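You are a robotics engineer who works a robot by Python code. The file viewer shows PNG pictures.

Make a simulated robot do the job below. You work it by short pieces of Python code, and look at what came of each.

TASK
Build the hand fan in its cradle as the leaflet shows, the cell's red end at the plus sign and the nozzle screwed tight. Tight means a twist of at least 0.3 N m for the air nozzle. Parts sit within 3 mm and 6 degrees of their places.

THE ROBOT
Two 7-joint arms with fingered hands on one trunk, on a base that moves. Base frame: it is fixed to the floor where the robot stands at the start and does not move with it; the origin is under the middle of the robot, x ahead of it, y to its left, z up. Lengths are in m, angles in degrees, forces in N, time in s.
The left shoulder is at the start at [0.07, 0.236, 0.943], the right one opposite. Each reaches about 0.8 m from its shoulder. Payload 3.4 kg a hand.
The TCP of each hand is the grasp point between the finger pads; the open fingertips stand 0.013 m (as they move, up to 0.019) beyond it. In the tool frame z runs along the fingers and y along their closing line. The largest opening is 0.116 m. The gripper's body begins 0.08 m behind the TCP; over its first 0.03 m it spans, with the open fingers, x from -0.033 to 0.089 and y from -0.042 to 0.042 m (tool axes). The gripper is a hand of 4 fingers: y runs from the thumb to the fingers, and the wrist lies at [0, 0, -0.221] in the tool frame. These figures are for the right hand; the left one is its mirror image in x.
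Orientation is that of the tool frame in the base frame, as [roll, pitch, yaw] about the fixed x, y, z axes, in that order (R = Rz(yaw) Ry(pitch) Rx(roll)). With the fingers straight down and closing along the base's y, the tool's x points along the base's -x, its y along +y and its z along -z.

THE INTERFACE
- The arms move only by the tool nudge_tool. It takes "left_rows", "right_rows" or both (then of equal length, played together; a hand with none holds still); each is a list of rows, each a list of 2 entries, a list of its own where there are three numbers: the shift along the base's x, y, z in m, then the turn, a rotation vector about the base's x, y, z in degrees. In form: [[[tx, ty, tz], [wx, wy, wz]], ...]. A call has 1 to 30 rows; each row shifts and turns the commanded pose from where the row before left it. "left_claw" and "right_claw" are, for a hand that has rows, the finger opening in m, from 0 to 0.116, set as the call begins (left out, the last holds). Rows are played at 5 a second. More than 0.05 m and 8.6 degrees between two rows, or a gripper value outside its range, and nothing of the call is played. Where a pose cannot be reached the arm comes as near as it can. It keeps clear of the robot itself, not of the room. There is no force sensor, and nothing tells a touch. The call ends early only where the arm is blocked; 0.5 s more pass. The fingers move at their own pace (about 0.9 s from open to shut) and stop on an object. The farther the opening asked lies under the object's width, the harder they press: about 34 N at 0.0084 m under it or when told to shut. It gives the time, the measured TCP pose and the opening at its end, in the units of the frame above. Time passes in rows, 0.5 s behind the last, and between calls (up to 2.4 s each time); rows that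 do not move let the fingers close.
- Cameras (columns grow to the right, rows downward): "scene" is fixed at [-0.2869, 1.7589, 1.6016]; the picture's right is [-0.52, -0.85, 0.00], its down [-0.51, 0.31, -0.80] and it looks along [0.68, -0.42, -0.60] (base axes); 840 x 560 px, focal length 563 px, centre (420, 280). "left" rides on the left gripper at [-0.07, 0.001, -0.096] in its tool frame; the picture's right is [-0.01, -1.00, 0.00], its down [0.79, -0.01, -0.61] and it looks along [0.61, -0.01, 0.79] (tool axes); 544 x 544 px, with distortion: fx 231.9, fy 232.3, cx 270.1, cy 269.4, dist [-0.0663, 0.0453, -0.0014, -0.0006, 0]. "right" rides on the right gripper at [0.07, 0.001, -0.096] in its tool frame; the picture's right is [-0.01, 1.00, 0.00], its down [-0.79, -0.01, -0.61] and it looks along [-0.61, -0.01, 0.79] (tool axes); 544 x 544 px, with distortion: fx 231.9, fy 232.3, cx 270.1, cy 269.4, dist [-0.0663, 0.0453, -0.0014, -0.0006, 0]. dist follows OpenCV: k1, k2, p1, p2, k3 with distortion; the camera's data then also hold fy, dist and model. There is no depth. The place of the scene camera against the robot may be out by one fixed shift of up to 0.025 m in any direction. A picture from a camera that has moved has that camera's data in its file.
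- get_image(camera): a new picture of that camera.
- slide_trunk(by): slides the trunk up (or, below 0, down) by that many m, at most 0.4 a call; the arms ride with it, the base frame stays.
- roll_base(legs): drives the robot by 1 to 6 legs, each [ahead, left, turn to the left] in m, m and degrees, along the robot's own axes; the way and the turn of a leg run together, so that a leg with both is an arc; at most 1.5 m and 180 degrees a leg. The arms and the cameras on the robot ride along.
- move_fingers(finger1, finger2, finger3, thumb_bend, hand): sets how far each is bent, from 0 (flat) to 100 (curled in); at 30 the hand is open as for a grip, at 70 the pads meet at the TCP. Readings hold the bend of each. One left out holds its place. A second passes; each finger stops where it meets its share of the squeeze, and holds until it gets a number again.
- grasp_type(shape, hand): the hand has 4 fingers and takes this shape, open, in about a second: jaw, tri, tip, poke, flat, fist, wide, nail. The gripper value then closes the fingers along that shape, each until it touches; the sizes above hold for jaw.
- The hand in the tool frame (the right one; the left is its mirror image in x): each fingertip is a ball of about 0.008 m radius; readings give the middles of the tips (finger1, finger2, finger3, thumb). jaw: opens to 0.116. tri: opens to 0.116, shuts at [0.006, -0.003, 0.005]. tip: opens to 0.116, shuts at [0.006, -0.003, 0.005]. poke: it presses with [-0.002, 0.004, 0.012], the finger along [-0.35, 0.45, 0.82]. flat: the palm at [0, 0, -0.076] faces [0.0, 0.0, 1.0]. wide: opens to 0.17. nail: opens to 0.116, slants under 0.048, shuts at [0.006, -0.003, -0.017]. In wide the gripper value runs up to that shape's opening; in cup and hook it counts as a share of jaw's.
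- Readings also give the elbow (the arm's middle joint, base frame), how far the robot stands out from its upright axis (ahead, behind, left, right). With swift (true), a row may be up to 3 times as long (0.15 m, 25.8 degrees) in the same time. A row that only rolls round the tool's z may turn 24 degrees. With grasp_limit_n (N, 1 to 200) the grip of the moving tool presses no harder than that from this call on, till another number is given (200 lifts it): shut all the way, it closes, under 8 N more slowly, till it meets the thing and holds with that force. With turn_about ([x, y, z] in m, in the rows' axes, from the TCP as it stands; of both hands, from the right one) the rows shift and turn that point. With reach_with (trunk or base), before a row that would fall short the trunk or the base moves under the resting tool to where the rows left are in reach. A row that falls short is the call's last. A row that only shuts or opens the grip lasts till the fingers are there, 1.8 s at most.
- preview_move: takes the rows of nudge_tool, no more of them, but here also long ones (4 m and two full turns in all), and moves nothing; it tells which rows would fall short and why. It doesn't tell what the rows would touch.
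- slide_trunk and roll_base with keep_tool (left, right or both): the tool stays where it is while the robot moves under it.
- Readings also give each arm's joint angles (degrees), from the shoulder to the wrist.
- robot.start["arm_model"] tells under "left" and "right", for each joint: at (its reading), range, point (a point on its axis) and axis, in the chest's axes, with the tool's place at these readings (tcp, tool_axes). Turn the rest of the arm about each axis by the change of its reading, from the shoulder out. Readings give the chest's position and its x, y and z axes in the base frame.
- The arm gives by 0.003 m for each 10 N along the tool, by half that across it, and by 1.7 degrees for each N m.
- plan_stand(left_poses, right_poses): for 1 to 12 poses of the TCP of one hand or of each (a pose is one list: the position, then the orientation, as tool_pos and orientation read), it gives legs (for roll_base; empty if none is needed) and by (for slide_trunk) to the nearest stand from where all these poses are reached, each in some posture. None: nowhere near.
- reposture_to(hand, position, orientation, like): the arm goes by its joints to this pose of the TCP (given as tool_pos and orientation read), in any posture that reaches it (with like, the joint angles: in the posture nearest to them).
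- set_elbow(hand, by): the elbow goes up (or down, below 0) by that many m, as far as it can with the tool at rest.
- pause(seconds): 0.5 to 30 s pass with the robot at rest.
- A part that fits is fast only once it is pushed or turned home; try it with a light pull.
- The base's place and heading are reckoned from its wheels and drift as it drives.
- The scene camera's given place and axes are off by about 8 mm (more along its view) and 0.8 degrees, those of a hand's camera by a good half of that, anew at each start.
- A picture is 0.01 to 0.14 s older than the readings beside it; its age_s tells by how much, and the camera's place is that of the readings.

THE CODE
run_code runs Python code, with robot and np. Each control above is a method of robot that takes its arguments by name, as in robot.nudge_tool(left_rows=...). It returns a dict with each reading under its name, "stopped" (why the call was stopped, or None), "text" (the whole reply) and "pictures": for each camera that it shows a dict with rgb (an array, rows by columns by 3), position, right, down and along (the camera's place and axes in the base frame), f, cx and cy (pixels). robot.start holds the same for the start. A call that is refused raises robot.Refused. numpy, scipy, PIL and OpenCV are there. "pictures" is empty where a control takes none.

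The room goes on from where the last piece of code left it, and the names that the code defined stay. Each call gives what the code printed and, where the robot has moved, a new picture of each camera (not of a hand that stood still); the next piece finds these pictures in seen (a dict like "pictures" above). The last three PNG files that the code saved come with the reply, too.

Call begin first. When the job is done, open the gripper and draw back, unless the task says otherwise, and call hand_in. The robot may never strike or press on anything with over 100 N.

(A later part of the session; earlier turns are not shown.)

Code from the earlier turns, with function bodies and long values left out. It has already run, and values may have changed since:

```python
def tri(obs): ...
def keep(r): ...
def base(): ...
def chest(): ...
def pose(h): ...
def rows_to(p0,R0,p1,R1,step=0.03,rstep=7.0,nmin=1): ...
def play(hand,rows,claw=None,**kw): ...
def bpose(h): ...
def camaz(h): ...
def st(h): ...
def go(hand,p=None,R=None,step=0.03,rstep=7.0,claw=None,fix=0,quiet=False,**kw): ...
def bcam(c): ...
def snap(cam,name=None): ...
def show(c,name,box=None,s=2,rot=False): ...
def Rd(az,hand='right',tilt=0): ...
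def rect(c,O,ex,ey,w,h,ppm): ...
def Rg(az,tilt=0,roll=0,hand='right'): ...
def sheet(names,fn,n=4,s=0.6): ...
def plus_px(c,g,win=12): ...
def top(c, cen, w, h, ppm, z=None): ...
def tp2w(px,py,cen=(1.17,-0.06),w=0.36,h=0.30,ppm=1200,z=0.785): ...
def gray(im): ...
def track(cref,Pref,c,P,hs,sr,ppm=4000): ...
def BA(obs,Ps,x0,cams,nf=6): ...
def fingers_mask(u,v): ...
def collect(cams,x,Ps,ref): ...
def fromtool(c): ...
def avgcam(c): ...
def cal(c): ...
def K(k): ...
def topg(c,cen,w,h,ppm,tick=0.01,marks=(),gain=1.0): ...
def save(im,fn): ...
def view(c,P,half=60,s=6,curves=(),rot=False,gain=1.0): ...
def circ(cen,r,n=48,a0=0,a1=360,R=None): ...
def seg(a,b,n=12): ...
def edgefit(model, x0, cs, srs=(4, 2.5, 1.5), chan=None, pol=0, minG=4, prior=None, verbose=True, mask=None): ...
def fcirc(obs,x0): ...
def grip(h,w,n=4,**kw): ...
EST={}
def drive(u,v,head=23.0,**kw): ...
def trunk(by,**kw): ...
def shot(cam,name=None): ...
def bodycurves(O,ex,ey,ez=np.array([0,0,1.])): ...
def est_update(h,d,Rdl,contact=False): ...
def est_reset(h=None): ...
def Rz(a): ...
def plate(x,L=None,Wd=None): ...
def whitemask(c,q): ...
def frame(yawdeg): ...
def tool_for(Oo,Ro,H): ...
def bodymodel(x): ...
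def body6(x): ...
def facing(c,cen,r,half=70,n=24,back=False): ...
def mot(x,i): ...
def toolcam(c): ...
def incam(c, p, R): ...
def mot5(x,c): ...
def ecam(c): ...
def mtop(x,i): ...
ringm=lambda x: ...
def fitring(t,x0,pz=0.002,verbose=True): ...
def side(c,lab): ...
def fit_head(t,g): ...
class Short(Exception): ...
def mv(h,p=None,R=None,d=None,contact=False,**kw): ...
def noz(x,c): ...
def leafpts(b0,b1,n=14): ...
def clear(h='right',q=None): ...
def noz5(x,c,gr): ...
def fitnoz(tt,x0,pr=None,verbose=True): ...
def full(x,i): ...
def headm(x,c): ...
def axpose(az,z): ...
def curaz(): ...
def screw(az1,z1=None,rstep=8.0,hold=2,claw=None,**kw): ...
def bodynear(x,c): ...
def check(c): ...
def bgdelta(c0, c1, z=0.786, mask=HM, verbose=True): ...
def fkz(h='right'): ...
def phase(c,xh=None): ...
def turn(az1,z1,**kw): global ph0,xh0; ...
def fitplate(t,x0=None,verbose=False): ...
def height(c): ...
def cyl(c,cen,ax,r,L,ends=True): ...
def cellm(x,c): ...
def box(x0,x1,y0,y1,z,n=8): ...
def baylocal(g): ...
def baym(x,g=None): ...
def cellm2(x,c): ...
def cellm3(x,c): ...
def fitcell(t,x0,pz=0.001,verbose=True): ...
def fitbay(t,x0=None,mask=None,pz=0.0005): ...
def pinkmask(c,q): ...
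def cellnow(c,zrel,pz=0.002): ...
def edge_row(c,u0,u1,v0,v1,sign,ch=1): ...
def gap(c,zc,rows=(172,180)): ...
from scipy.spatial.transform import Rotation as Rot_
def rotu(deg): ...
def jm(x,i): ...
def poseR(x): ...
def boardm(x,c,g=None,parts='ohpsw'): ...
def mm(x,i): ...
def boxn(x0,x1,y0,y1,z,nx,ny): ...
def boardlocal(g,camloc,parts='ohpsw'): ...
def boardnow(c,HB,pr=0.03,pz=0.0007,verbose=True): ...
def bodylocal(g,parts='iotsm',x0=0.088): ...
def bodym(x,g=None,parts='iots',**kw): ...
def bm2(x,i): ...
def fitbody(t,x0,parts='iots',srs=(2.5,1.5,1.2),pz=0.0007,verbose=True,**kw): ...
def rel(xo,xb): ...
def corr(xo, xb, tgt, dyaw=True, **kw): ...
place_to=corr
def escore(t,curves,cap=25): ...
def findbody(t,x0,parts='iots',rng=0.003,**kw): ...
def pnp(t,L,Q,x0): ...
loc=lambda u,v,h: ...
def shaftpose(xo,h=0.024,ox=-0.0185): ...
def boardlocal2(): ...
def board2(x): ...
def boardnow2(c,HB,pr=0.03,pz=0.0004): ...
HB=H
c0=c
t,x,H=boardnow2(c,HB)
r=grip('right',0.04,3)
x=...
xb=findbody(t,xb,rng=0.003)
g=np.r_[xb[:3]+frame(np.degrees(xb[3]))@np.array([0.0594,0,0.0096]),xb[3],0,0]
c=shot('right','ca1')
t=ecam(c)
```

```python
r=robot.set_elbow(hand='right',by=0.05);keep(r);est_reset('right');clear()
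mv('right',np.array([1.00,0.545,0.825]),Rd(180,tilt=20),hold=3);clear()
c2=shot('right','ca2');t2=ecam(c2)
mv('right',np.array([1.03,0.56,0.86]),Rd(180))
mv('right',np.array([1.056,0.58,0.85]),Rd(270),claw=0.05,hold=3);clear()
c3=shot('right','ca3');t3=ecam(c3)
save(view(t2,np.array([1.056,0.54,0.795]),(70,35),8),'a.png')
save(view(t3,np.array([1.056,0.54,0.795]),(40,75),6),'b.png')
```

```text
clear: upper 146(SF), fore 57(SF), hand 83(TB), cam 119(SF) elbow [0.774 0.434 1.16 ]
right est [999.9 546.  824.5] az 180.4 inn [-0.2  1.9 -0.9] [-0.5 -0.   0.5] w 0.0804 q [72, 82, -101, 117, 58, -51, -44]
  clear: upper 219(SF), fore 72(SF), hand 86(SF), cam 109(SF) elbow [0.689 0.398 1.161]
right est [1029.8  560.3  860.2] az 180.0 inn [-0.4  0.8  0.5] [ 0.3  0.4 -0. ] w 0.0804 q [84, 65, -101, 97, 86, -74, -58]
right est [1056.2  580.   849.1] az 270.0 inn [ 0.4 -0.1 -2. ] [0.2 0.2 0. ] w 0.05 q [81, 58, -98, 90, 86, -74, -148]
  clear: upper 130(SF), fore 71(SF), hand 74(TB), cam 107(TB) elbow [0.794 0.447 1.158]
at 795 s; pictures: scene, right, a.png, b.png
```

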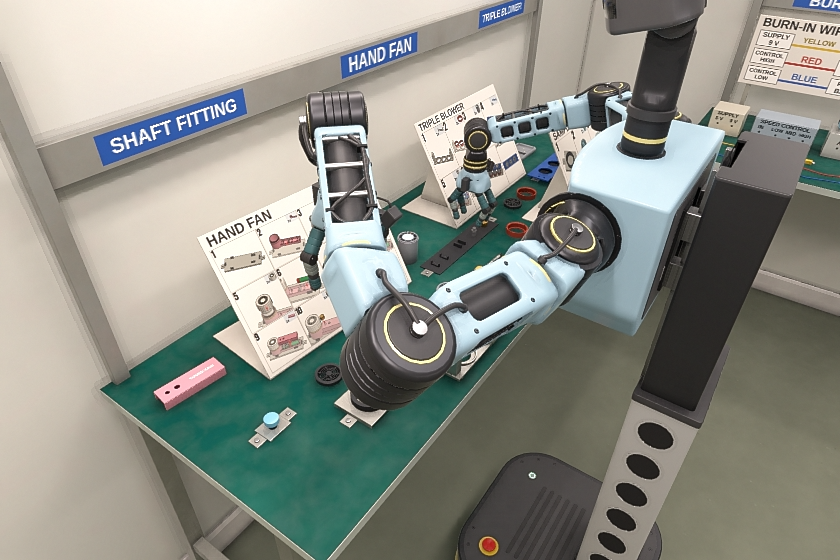

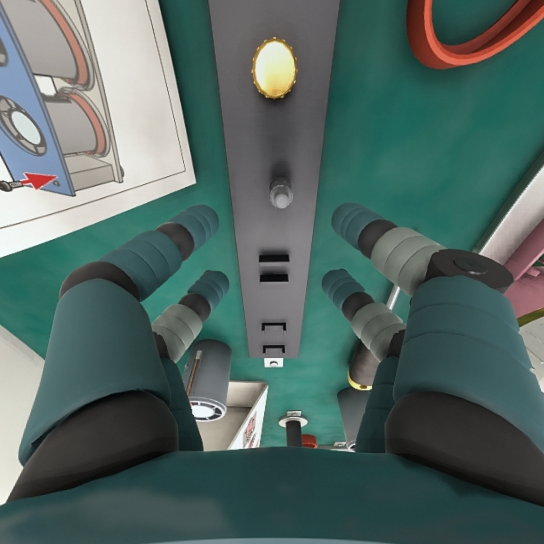

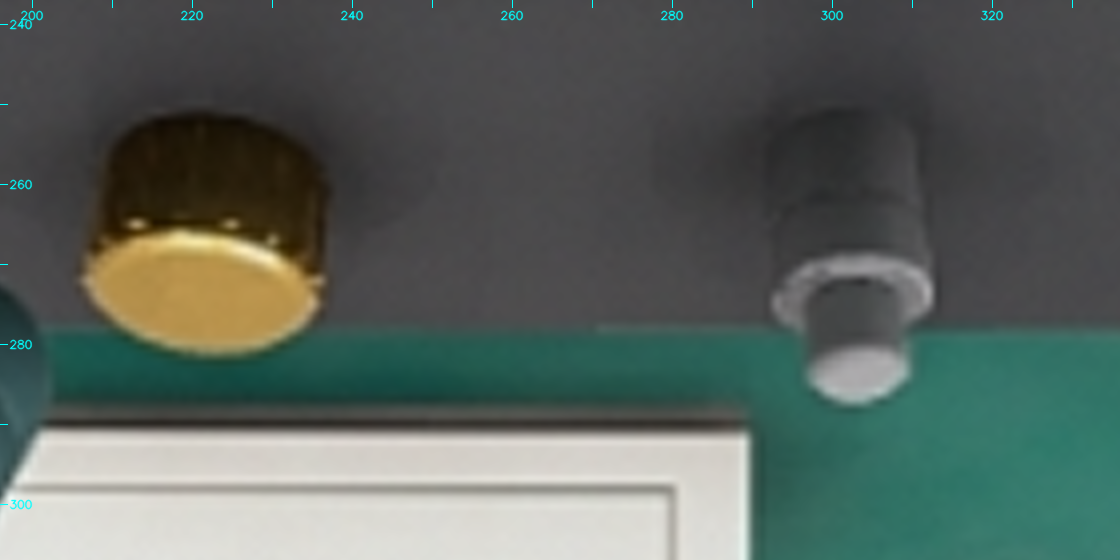

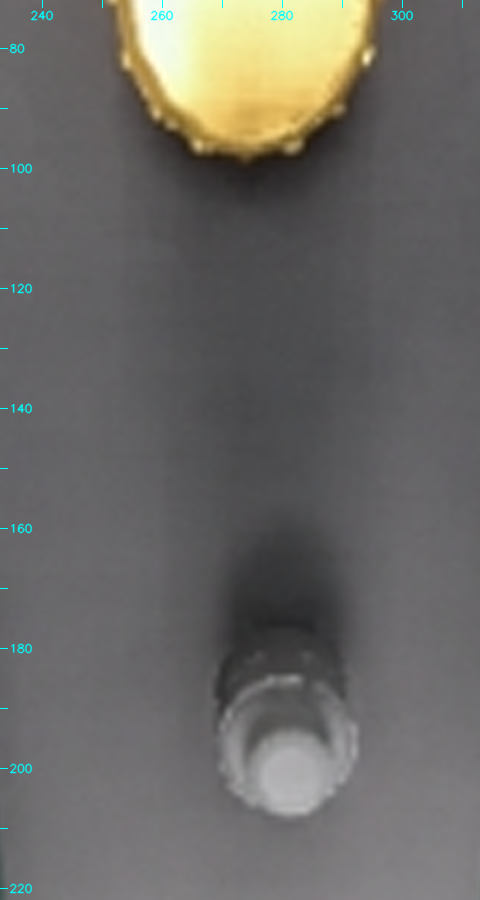

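```python
t1=ecam(K('ca1'));cs=[t1,t2,t3]
ct,_=tri([(t1,309.2,216),(t2,303.2,283.5),(t3,281.5,200.7)]);cs_,_=tri([(t1,308,211.2),(t2,302.6,274.2),(t3,281,195.5)]);kt,_=tri([(t1,223.3,215.7),(t2,221.3,273.3)]);print(ct,cs_,kt)
def capm(x,c,g):
    o=np.array(x[:3]);return [circ(o+[0,0,g[0]],g[1],24),facing(c,o+[0,0,g[2]],g[3],110,24),facing(c,o,g[3],70,14)]
def m3(x,i): return capm(x[:3]+x[7+3*i:10+3*i],cs[i],x[3:7])
x0=np.r_[ct[:2],0.784,ct[2]-0.784,0.0042,cs_[2]-0.784,0.0068,np.zeros(9)]
xc=edgefit(m3,x0,cs,srs=(3,2,1.2),minG=3,prior=lambda x:x[7:]/0.0008)
def knobm(x,c,g):
    o=np.array(x[:3]);return [circ(o+[0,0,g[0]],g[1],36),facing(c,o,g[2],70,20)]
def m4(x,i): return knobm(x[:3]+xc[7+3*i:10+3*i],cs[i],x[3:6])[:(1 if i==2 else 2)]
xk=edgefit(m4,np.r_[kt[:2],0.784,kt[2]-0.784,0.0098,0.0103],cs,srs=(3,2,1.2),minG=6)
save(np.hstack([view(cs[i],ct-[0,0,0.01],25,8,curves=m3(xc,i),gain=1.5) for i in range(3)]),'a.png')
save(np.hstack([view(cs[i],kt-[0,0,0.005],33,6,curves=m4(xk,i),gain=1.2) for i in range(3)]),'b.png')
```

```text
[1.0513 0.5665 0.8076] [1.0514 0.5666 0.7999] [1.0545 0.5076 0.7968]
fit [ 1.0514  0.5663  0.7842  0.0236  0.0042  0.0158  0.0071  0.      0.0013
 -0.     -0.     -0.      0.0001  0.     -0.0001 -0.0001] n 171 mad 0.13
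fit [1.0553 0.5069 0.7836 0.0131 0.0102 0.0105] n 137 mad 0.23
at 795 s; pictures: a.png, b.png
```

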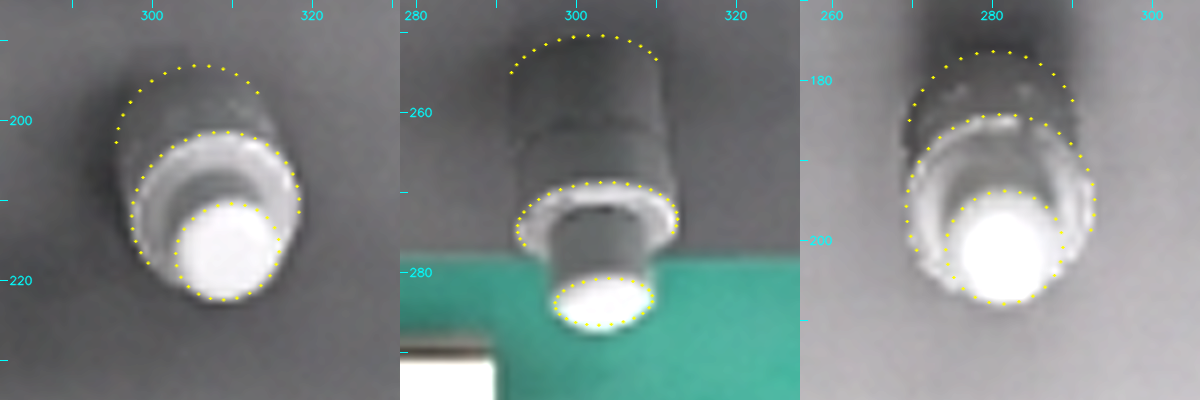

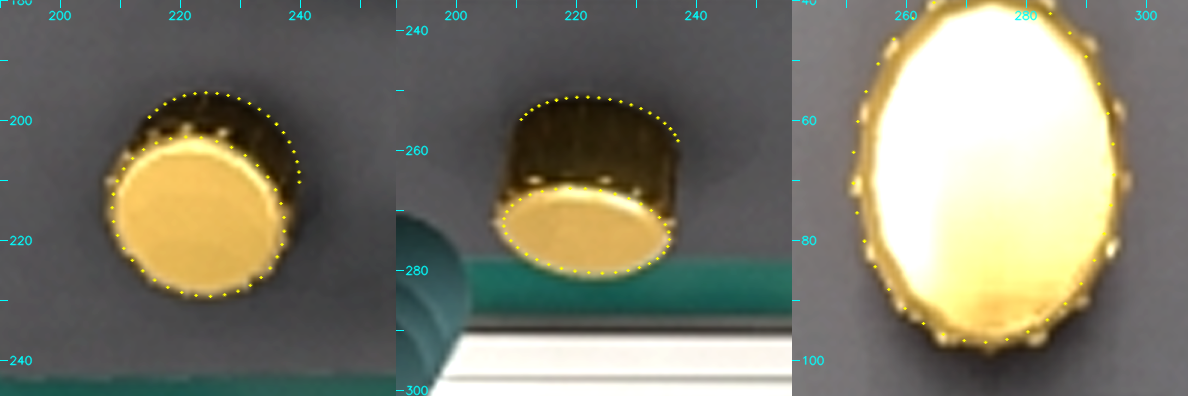

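```python
CG=[0.0236,0.0042,0.0158,0.0071];xcap=np.array([1.0514,0.5663,0.7842]);xknob=np.array([1.0553,0.5069,0.7838])
mv('right',np.array([1.0517,0.5853,0.83]),Rd(269),claw=0.030,grasp_limit_n=8)
mv('right',np.array([1.0517,0.5853,0.8008]),Rd(269),step=0.008,hold=3);clear()
c=shot('right','ca4');t=ecam(c);print(c['tips'])
def fitcap(t,x0,pz=0.0004,srs=(3,2,1.2),nc=3):
    return edgefit(lambda x,i:capm(x,t,CG)[:nc],x0,[t],srs=srs,minG=3,prior=lambda x:np.array([(x[2]-x0[2])/pz]))
x=fitcap(t,xcap);print('cap in tool',c['eR'].T@(x-c['ep'])*1000)
save(view(t,(276,225),50,8,curves=capm(x,t,CG),gain=1.3),'a.png')
```

```text
right est [1052.   585.7  830.4] az 269.0 inn [1.  1.1 1.3] [-0.2  0.  -0.1] w 0.0328 q [83, 57, -103, 90, 86, -71, -145]
right est [1051.5  585.4  800.8] az 269.0 inn [-0.9  0.5 -0.1] [-0.  -0.1 -0.1] w 0.0303 q [77, 55, -103, 86, 84, -66, -146]
  clear: upper 119(SF), fore 64(SF), hand 54(TB), cam 88(TB) elbow [0.803 0.457 1.148]
[[ 0.019   0.0228  0.0042]
 [-0.0199  0.0222  0.0044]
 [-0.0192 -0.0223  0.0051]
 [ 0.0183 -0.0234  0.0044]]
fit [1.0501 0.5655 0.7841] n 49 mad 0.25
cap in tool [19.9925  1.0247 16.6729]
at 797 s; pictures: scene, right, a.png
```

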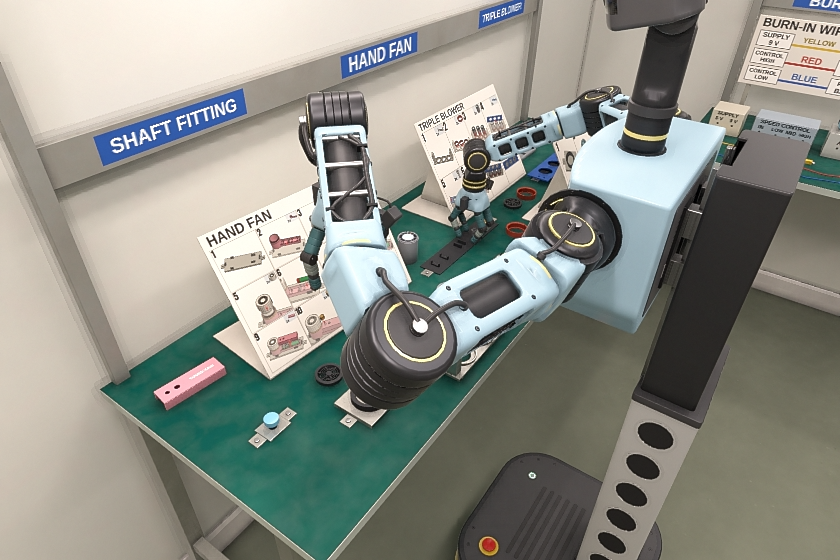

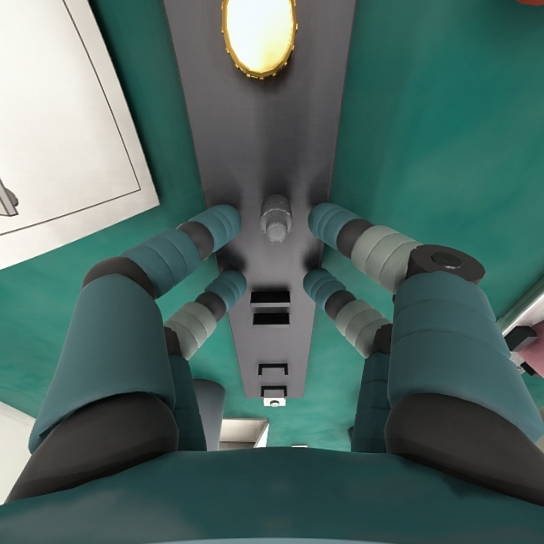

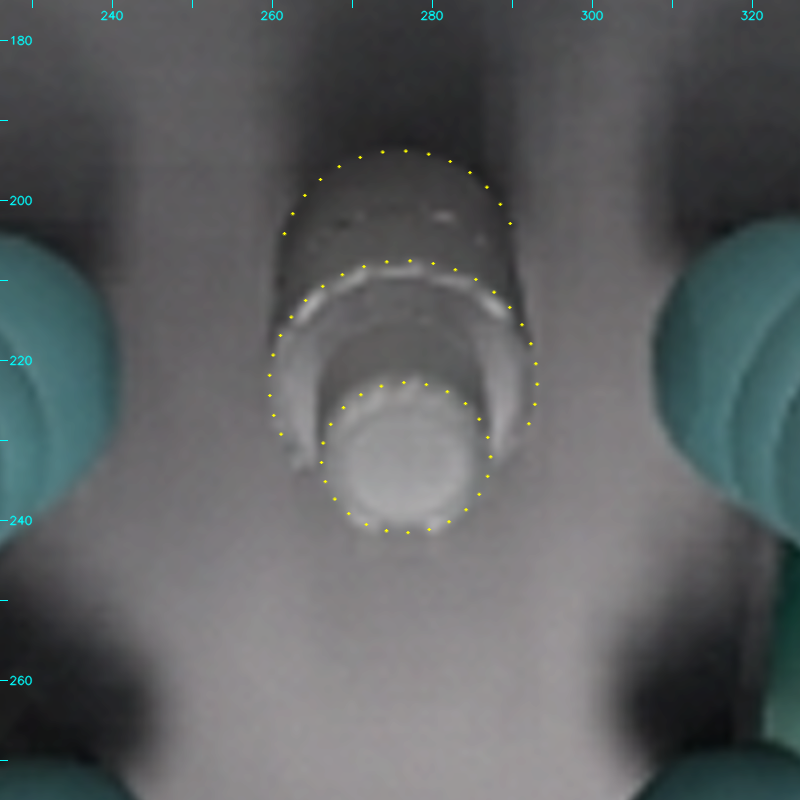

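```python
mv('right',d=[-0.0008,-0.001,-0.0008],hold=2,contact=True)
c=shot('right','ca5');t=ecam(c)
x=fitcap(t,x,pz=0.001);ci=c['eR'].T@(x-c['ep']);print('cap in tool',ci*1000)
if abs(ci[0]-0.019)<0.0008 and abs(ci[1])<0.0012:
    r=robot.move_fingers(finger1=72,thumb_bend=72,hand='right');keep(r)
    print(r['right_bend'],r['right_fingertips'])
    c=shot('right','ca6');t=ecam(c)
    x=fitcap(t,x);ci=c['eR'].T@(x-c['ep']);print('cap in tool',ci*1000)
save(view(t,(276,225),50,8,curves=capm(x,t,CG),gain=1.3),'a.png')
```

```text
right est [1050.7  584.4  800. ] az 269.0 inn [-0.7  2.7 -0.4] [-0.  -0.1 -0.1] w 0.0303 q [77, 55, -103, 86, 84, -66, -146]
fit [1.0503 0.5655 0.7839] n 45 mad 0.22
cap in tool [18.9524  0.0796 16.0965]
[62.0, 60.0, 59.0, 71.0] [[0.0189, 0.018, 0.0059], [-0.0199, 0.0222, 0.0044], [-0.0192, -0.0223, 0.0051], [0.0196, -0.0072, 0.0036]]
fit [1.0502 0.5644 0.7839] n 18 mad 0.32
cap in tool [19.9977  0.1474 16.0974]
at 799 s; pictures: scene, right, a.png
```

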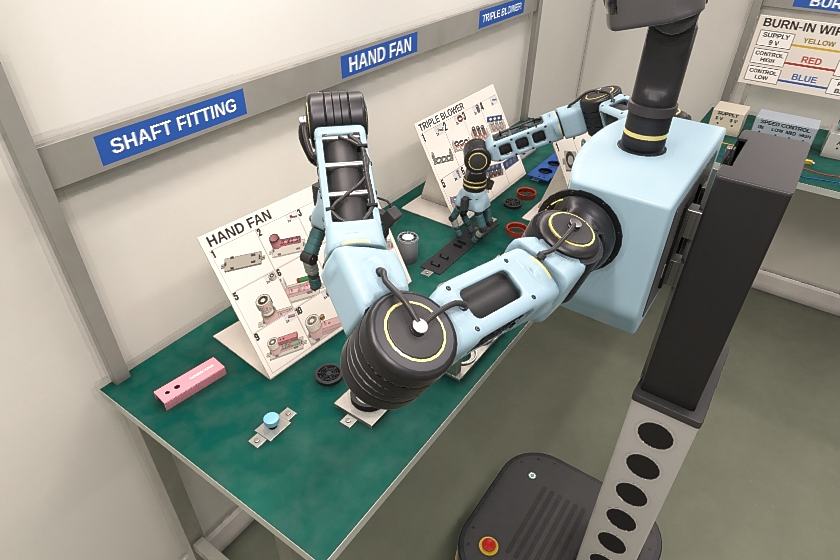

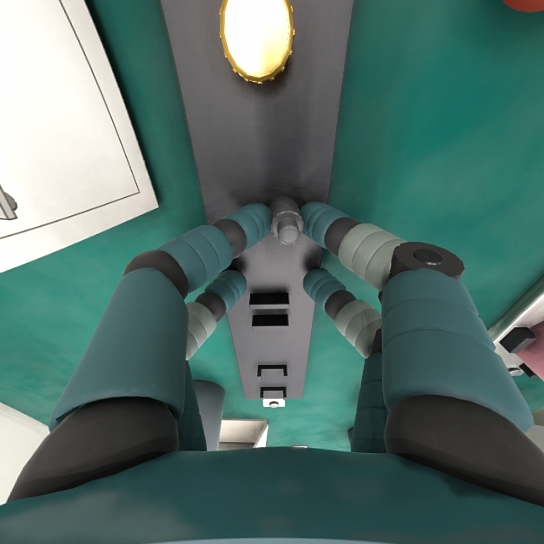

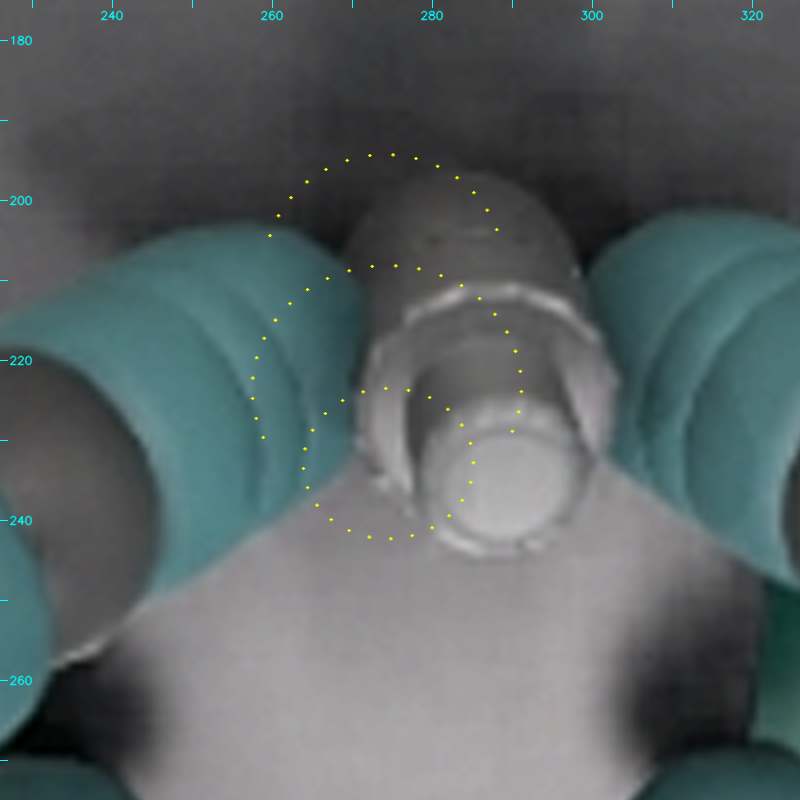

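```python
def capm5(x,c,g=None):
    g=CG if g is None else g;o=np.array(x[:3]);R=Rot_.from_rotvec([x[3],x[4],0]).as_matrix();cl=dict(position=R.T@(c['position']-o));z=np.zeros(3)
    cu=[circ([0,0,g[0]],g[1],24),facing(cl,z+[0,0,g[2]],g[3],70,20),facing(cl,z,g[3],60,16)]
    return [o+a@R.T for a in cu]
def fitcap5(t,x0,pz=0.0003,srs=(3,2,1.2),pr=0.05):
    x=edgefit(lambda x,i:capm5(x,t),x0,[t],srs=srs,minG=3,verbose=False,prior=lambda x:np.array([(x[2]-x0[2])/pz,(x[3]-x0[3])/pr,(x[4]-x0[4])/pr]))
    print(' cap',(x[:3]*1000).round(1),'tilt',np.degrees(x[3:]).round(1));return x
x5_=fitcap5(t,np.r_[c['ep']+c['eR']@np.array([0.018,0.005,0.0161]),0,0]);print(c['eR'].T@(x5_[:3]-c['ep'])*1000)
save(view(t,(280,225),50,8,curves=capm5(x5_,t),gain=1.3),'a.png')
```

```text
cap [1045.8  565.7  783.9] tilt [ 0.6 -3.2]
[18.8082  4.5147 16.0921]
at 799 s; pictures: a.png
```

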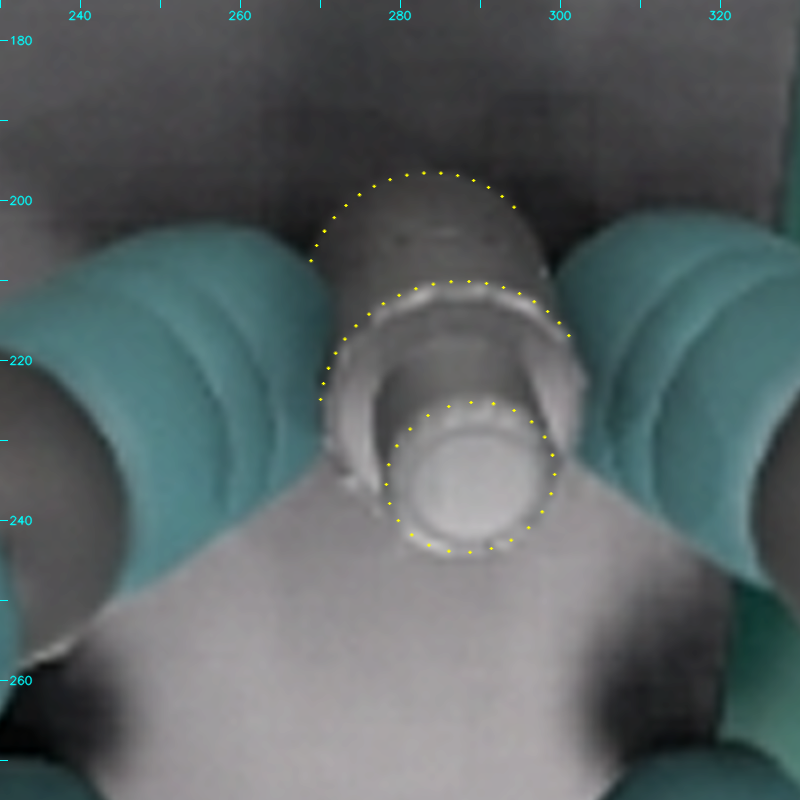

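```python
r=robot.move_fingers(finger1=58,thumb_bend=60,hand='right');keep(r);print(r['right_bend'],r['right_fingertips'])
r=grip('right',0.030,3);print(r['right_fingertips'])
c=shot('right','ca7');t=ecam(c)
x=fitcap(t,x5_[:3],srs=(5,3,2,1.2));ci=c['eR'].T@(x-c['ep']);print('cap in tool',ci*1000)
save(view(t,(276,225),50,8,curves=capm(x,t,CG),gain=1.3),'a.png')
```

```text
[57.0, 60.0, 59.0, 61.0] [[0.0187, 0.0267, 0.005], [-0.0199, 0.0222, 0.0044], [-0.0192, -0.0223, 0.0051], [0.0192, -0.0235, 0.0049]]
[[0.0191, 0.0232, 0.0055], [-0.0199, 0.0222, 0.0044], [-0.0192, -0.0223, 0.0051], [0.0192, -0.0235, 0.0049]]
fit [1.0451 0.5655 0.7839] n 44 mad 0.20
cap in tool [19.0591  5.2446 16.0751]
at 801 s; pictures: scene, right, a.png
```

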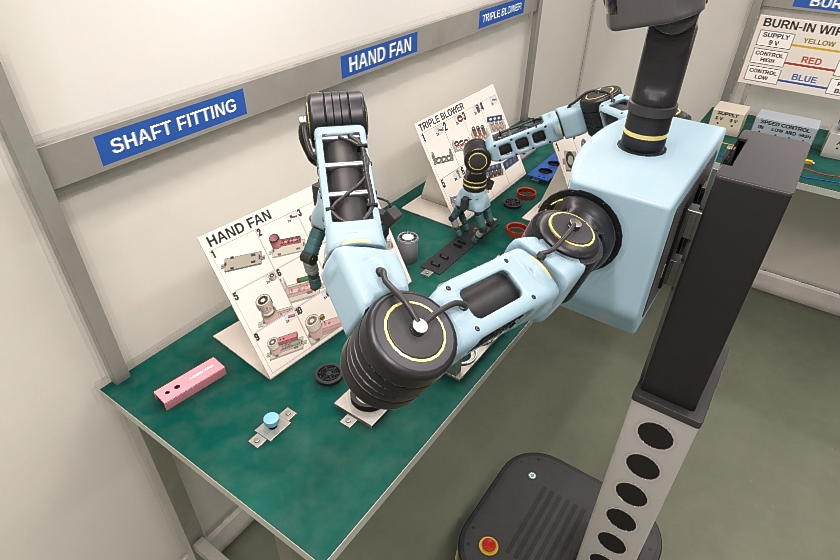

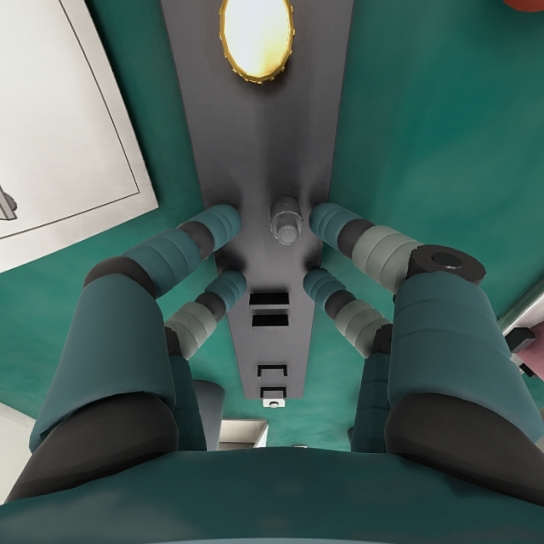

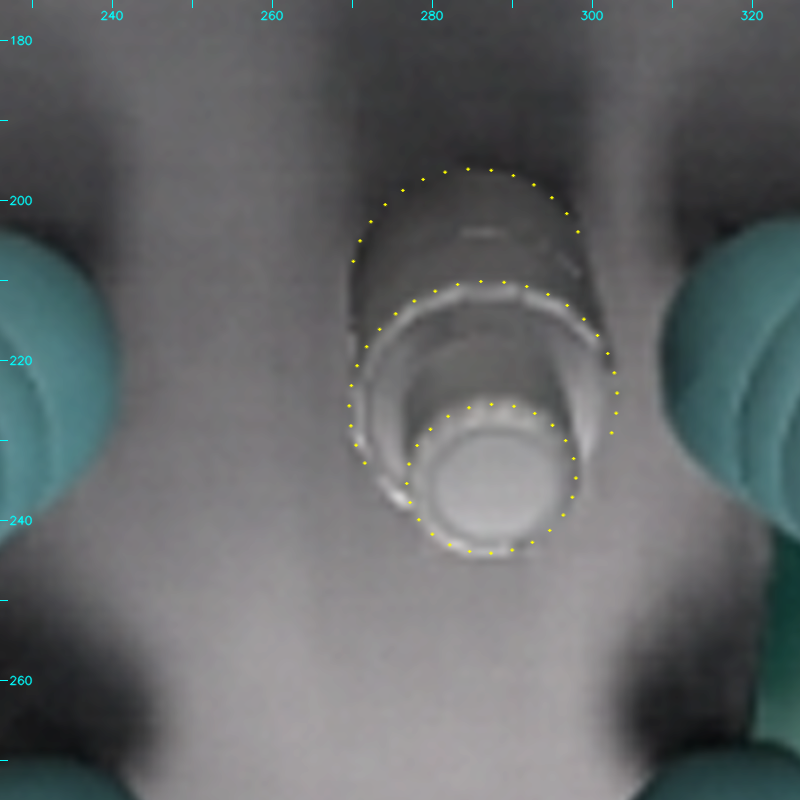

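```python
e=EST['right']
mv('right',d=e['R']@np.array([ci[0]-0.0191,ci[1],0]),step=0.002,claw=0.020,hold=3,contact=True)
c=shot('right','ca8');t=ecam(c);print(c['tips'])
x=fitcap(t,x,pz=0.001);ci=c['eR'].T@(x-c['ep']);print('cap in tool',ci*1000)
if abs(ci[0]-0.019)<0.0008 and abs(ci[1])<0.0012:
    r=grip('right',0.002,6,grasp_limit_n=6)
    print(r['right_bend'],r['right_fingertips'])
    c=shot('right','ca9');t=ecam(c)
    x5_=fitcap5(t,np.r_[x,0,0]);print(c['eR'].T@(x5_[:3]-c['ep'])*1000)
    save(view(t,(276,225),50,8,curves=capm5(x5_,t),gain=1.3),'a.png')
```

```text
right est [1045.4  584.6  800. ] az 269.0 inn [ 1.3  1.4 -0.1] [-0.  -0.1 -0.1] w 0.0202 q [77, 56, -103, 88, 83, -66, -145]
[[ 0.0192  0.0177  0.0039]
 [-0.0195  0.0169  0.0056]
 [-0.0194 -0.0177  0.0051]
 [ 0.0191 -0.0178  0.0043]]
fit [1.0446 0.5665 0.7812] n 49 mad 0.35
cap in tool [18.0413  0.5588 18.8053]
at 802 s; pictures: scene, right
```

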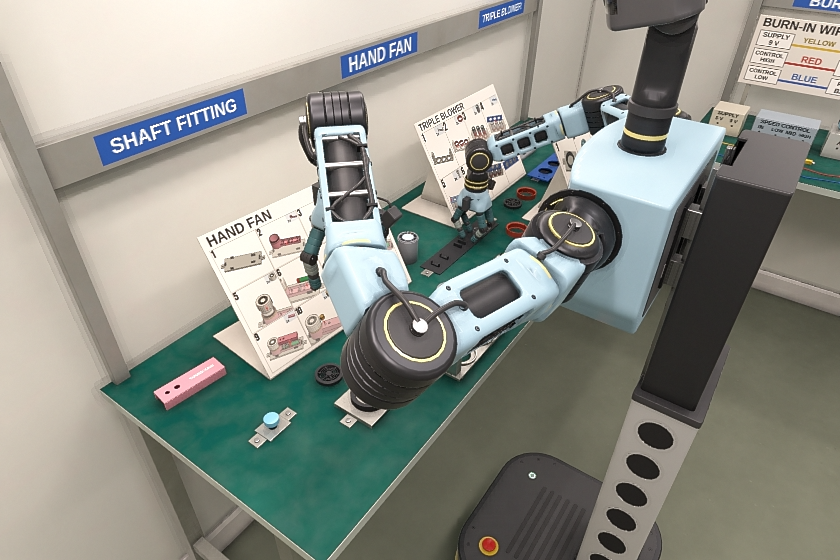

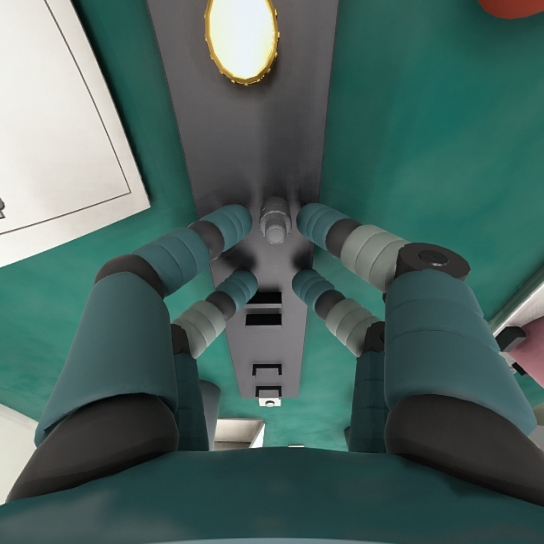

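```python
x=fitcap(t,np.r_[x[:2],0.7839],pz=0.0001);ci=c['eR'].T@(x-c['ep']);print('cap in tool',ci*1000)
if abs(ci[0]-0.019)<0.0008 and abs(ci[1])<0.0012:
    r=grip('right',0.002,6,grasp_limit_n=6)
    print(r['right_bend'],r['right_fingertips'])
    c=shot('right','ca9');t=ecam(c)
    x5_=fitcap5(t,np.r_[x,0,0],pz=0.0001);print(c['eR'].T@(x5_[:3]-c['ep'])*1000)
    save(view(t,(276,225),50,8,curves=capm5(x5_,t),gain=1.3),'a.png')
```

```text
fit [1.0445 0.5653 0.7839] n 49 mad 0.25
cap in tool [19.2241  0.5557 16.0785]
[67.0, 71.0, 71.0, 67.0] [[0.019, 0.0134, 0.0048], [-0.0192, 0.0065, 0.0041], [-0.0191, -0.0066, 0.0045], [0.0191, -0.0128, 0.0062]]
 cap [1044.6  565.6  783.9] tilt [0.9 0.7]
[18.9337  0.4737 16.0795]
at 804 s; pictures: scene, right, a.png
```

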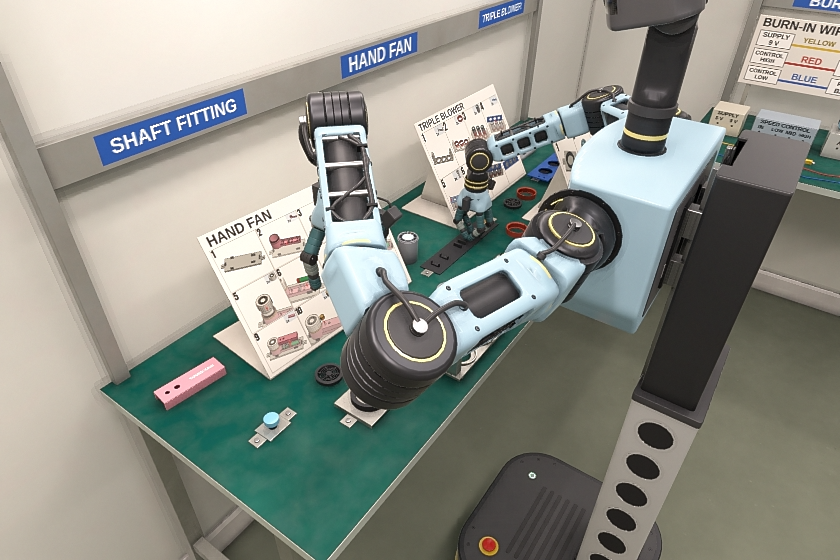

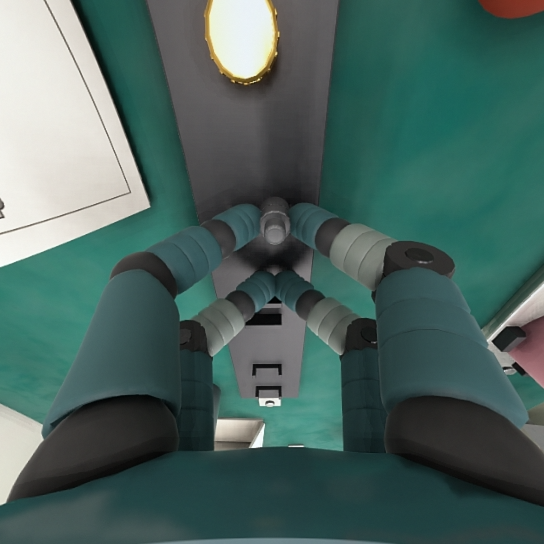

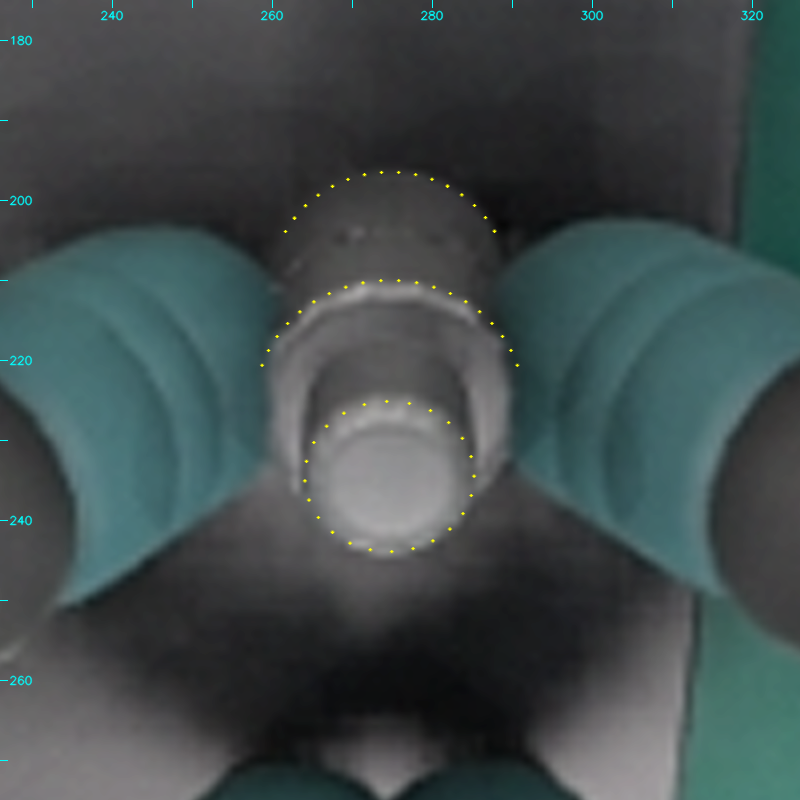

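```python
HP=dict(p=c['eR'].T@(x5_[:3]-c['ep']))
def capnow(c,pz=0.0001):
    t=ecam(c);x=fitcap5(t,np.r_[c['ep']+c['eR']@HP['p'],0,0],pz=pz);ci=c['eR'].T@(x[:3]-c['ep']);print('  in hand',(ci*1000).round(1));return t,x
mv('right',d=[0,0,0.015],step=0.005)
r=robot.move_fingers(finger2=35,finger3=35,hand='right');keep(r);print(r['right_bend'],r['right_fingertips'])
if r['right_bend'][1]>46:
    r=robot.move_fingers(finger2=35,finger3=35,hand='right');keep(r);print(r['right_bend'],r['right_fingertips'])
c=shot('right','ca10');t,x=capnow(c)
save(view(t,(276,225),50,8,curves=capm5(x,t),gain=1.3),'a.png')
```

```text
right est [1045.6  584.7  815.2] az 269.0 inn [0.8 0.8 0.9] [-0.  -0.1 -0.1] w 0.0065 q [79, 57, -102, 90, 84, -68, -145]
[67.0, 64.0, 64.0, 67.0] [[0.019, 0.0134, 0.0048], [-0.0193, 0.015, 0.006], [-0.02, -0.016, 0.007], [0.0191, -0.0128, 0.0062]]
[67.0, 56.0, 56.0, 67.0] [[0.019, 0.0134, 0.0048], [-0.0191, 0.0257, 0.0093], [-0.0192, -0.0266, 0.0095], [0.0191, -0.0128, 0.0062]]
 cap [1044.9  565.6  799.1] tilt [0.3 0.7]
  in hand [19.1  0.3 16.1]
at 807 s; pictures: scene, right, a.png
```

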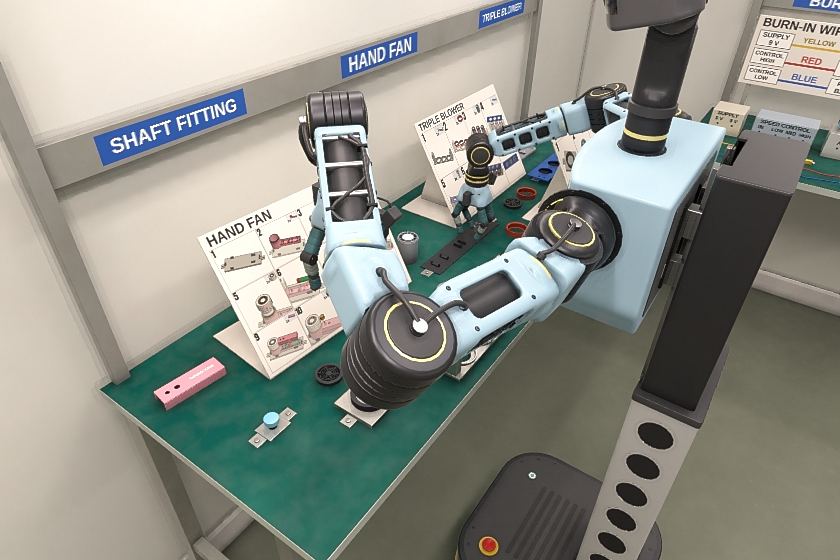

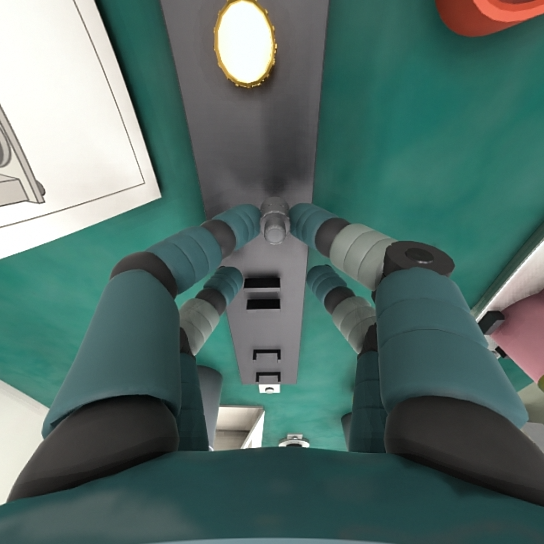

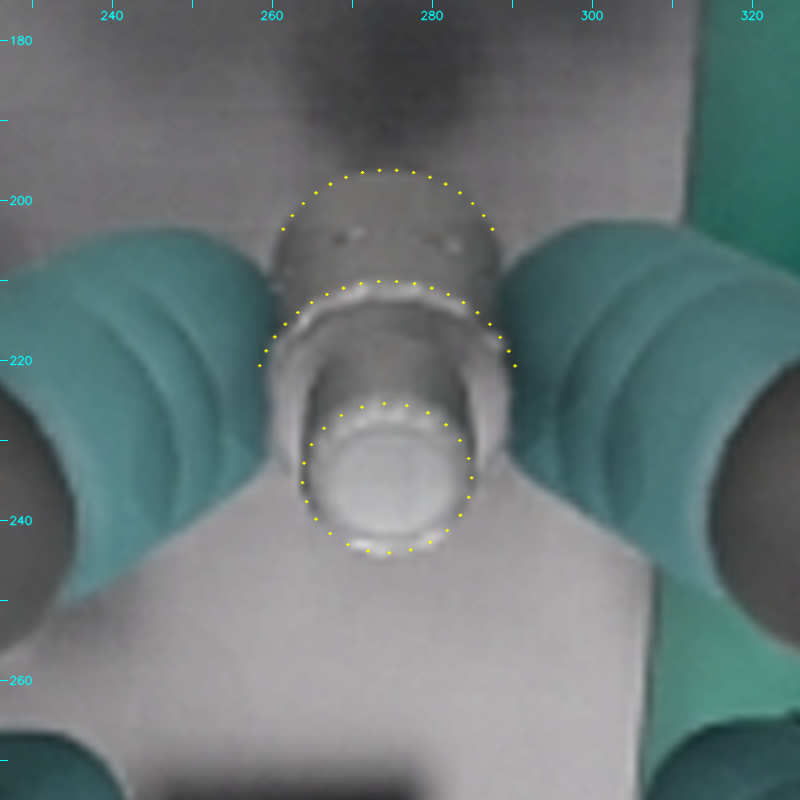

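```python
for k in range(3):
    r=robot.move_fingers(finger2=30,finger3=30,hand='right');keep(r);print(r['right_bend'],r['right_fingertips'])
    if r['right_fingertips'][1][1]>0.046: break
mv('right',d=[-0.01,0,0.075],step=0.02)
mv('right',np.array([0.846,0.575,0.89]),Rd(269),step=0.025);clear()
mv('right',np.array([0.846,0.590,0.86]),Rd(269),step=0.012,hold=3);clear()
c=shot('right','ca11');t,x=capnow(c)
xb=findbody(t,np.array([0.847,0.6645,0.788,-0.016]),rng=0.004)
g=np.r_[xb[:3]+frame(np.degrees(xb[3]))@np.array([0.0594,0,0.0096]),xb[3],0,0]
save(view(t,(276,225),80,5,curves=capm5(x,t)+board2(g)+bodym(xb),gain=1.2),'a.png')
```

```text
[67.0, 49.0, 49.0, 67.0] [[0.019, 0.0134, 0.0048], [-0.0192, 0.0378, 0.0086], [-0.0196, -0.0384, 0.0082], [0.0191, -0.0128, 0.0062]]
[67.0, 42.0, 42.0, 67.0] [[0.019, 0.0134, 0.0048], [-0.0186, 0.0487, 0.0074], [-0.0194, -0.0491, 0.0067], [0.0191, -0.0128, 0.0062]]
right est [1035.6  585.3  889.9] az 269.0 inn [-0.1  2.2 -1.2] [-0.  -0.2 -0.1] w 0.0105 q [88, 63, -102, 99, 87, -77, -143]
right est [846.3 576.  890.2] az 269.0 inn [0.7 2.4 0.4] [-0.  -0.2 -0.1] w 0.0105 q [82, 98, -102, 141, 75, -77, -135]
  clear: upper 294(SF), fore 150(SF), hand 123(SF), cam 83(SF) elbow [0.615 0.39  1.186]
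right est [846.  589.9 860. ] az 269.0 inn [-0.  -0.3  0.1] [-0.  -0.  -0.1] w 0.0105 q [79, 94, -105, 140, 69, -72, -130]
  clear: upper 273(SF), fore 150(SF), hand 132(SF), cam 87(SF) elbow [0.637 0.39  1.181]
 cap [845.5 570.2 844. ] tilt [-1.2  0. ]
  in hand [19.7  0.2 16.1]
 body [846.2 663.8 788.1] -0.80 scores [4486, 4485, 4485, 3750]
at 814 s; pictures: scene, right, a.png
```

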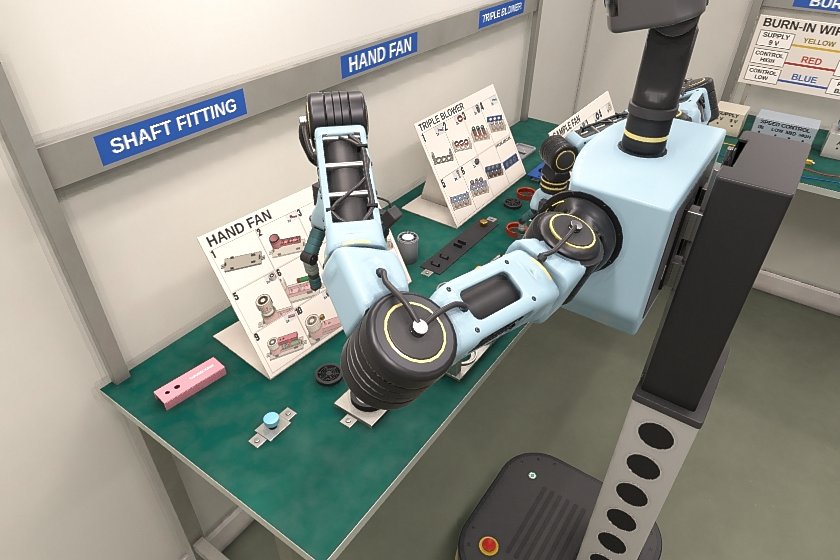

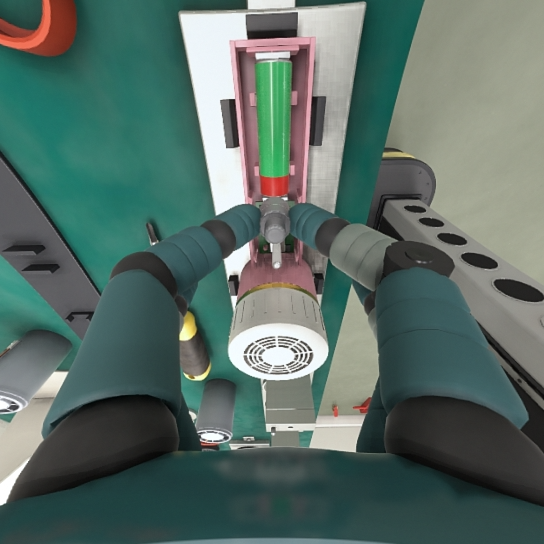

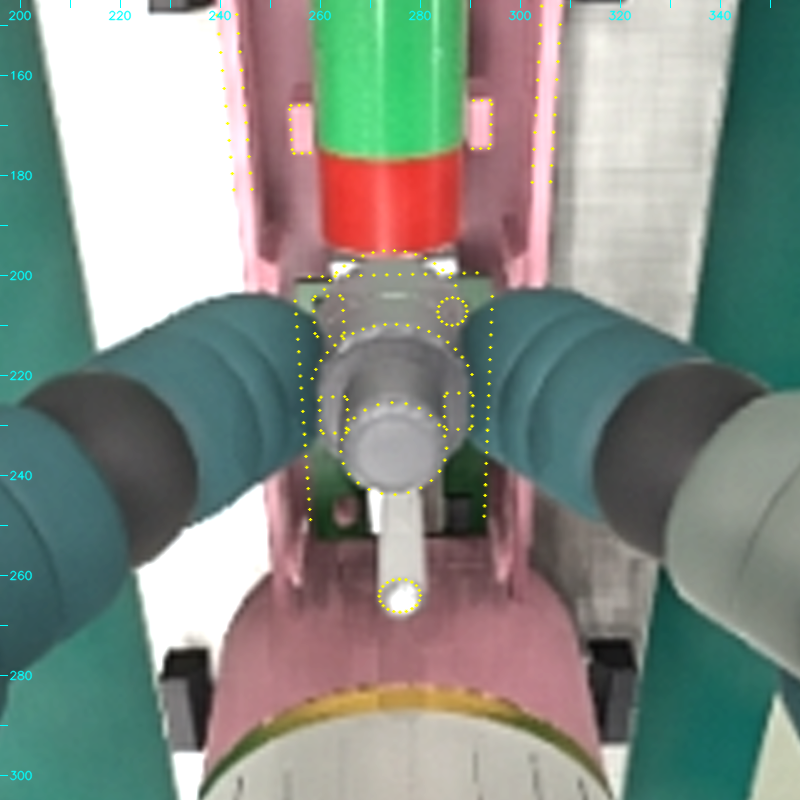

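```python
def inbody(t,xb_):
    R=frame(np.degrees(xb_[3]));c_=dict(t);c_['position']=R.T@(t['position']-xb_[:3])
    for k in('right','down','along'): c_[k]=R.T@t[k]
    return c_
ta,tb_=ecam(K('bo22')),ecam(K('bo23'))
ba=inbody(ta,findbody(ta,np.array([0.848,0.6651,0.7879,-0.0225]),rng=0.001));bb=inbody(tb_,findbody(tb_,np.array([0.845,0.6641,0.7881,-0.0138]),rng=0.001))
print('stem',tri([(ba,269.3,248.6),(bb,305.7,173.9)]),'shaft',tri([(ba,274.8,304.3),(bb,349,194.5)]))
STEM=np.array([0.0709,0,0.0203])
xo=np.r_[c['ep']+c['eR']@HP['p'],0]
place_to(xo,xb,STEM+[0,0,0.030],dyaw=False,step=0.008)
mv('right',d=[0,0,-0.012],step=0.006,hold=3)
c=shot('right','ca12');t,x=capnow(c)
xb=findbody(t,xb,rng=0.004);print(rel(np.r_[x[:3],0],xb))
Rb=frame(np.degrees(xb[3]));g=np.r_[xb[:3]+Rb@np.array([0.0594,0,0.0096]),xb[3],0,0]
save(view(t,(276,215),50,8,curves=capm5(x,t)+[circ(xb[:3]+Rb@STEM,0.0017,12)]+bodym(xb,parts='iosn'),gain=1.2),'a.png')
```

```text
body [848.  665.1 787.9] -1.29 scores [4234, 4233, 3294, 3186]
 body [844.9 664.2 788.2] -0.77 scores [4214, 4214, 4214, 4214]
stem (array([ 0.0703, -0.0004,  0.0205]), [0.00017689205540106029, 0.000176892055401054]) shaft (array([ 0.051 , -0.0006,  0.043 ]), [1.916086478815457e-05, 1.916086478816703e-05])
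right est [846.3 611.5 854.4] az 269.0 inn [ 1.1 -1.1 -0.4] [-0.  -0.1 -0.1] w 0.0105 q [77, 89, -106, 140, 67, -72, -124]
right est [846.1 611.3 842.5] az 269.0 inn [-1.  -0.9  0.3] [-0.  -0.1 -0.1] w 0.0105 q [76, 88, -106, 139, 66, -71, -124]
 cap [845.5 592.2 826.4] tilt [0.  0.2]
  in hand [19.2  0.3 16.1]
 body [846.  664.9 787.7] -0.78 scores [3607, 3607, 3152, 3007]
(array([0.0728, 0.0005, 0.0387]), np.float64(0.7775653479698905))
at 817 s; pictures: scene, right, a.png
```

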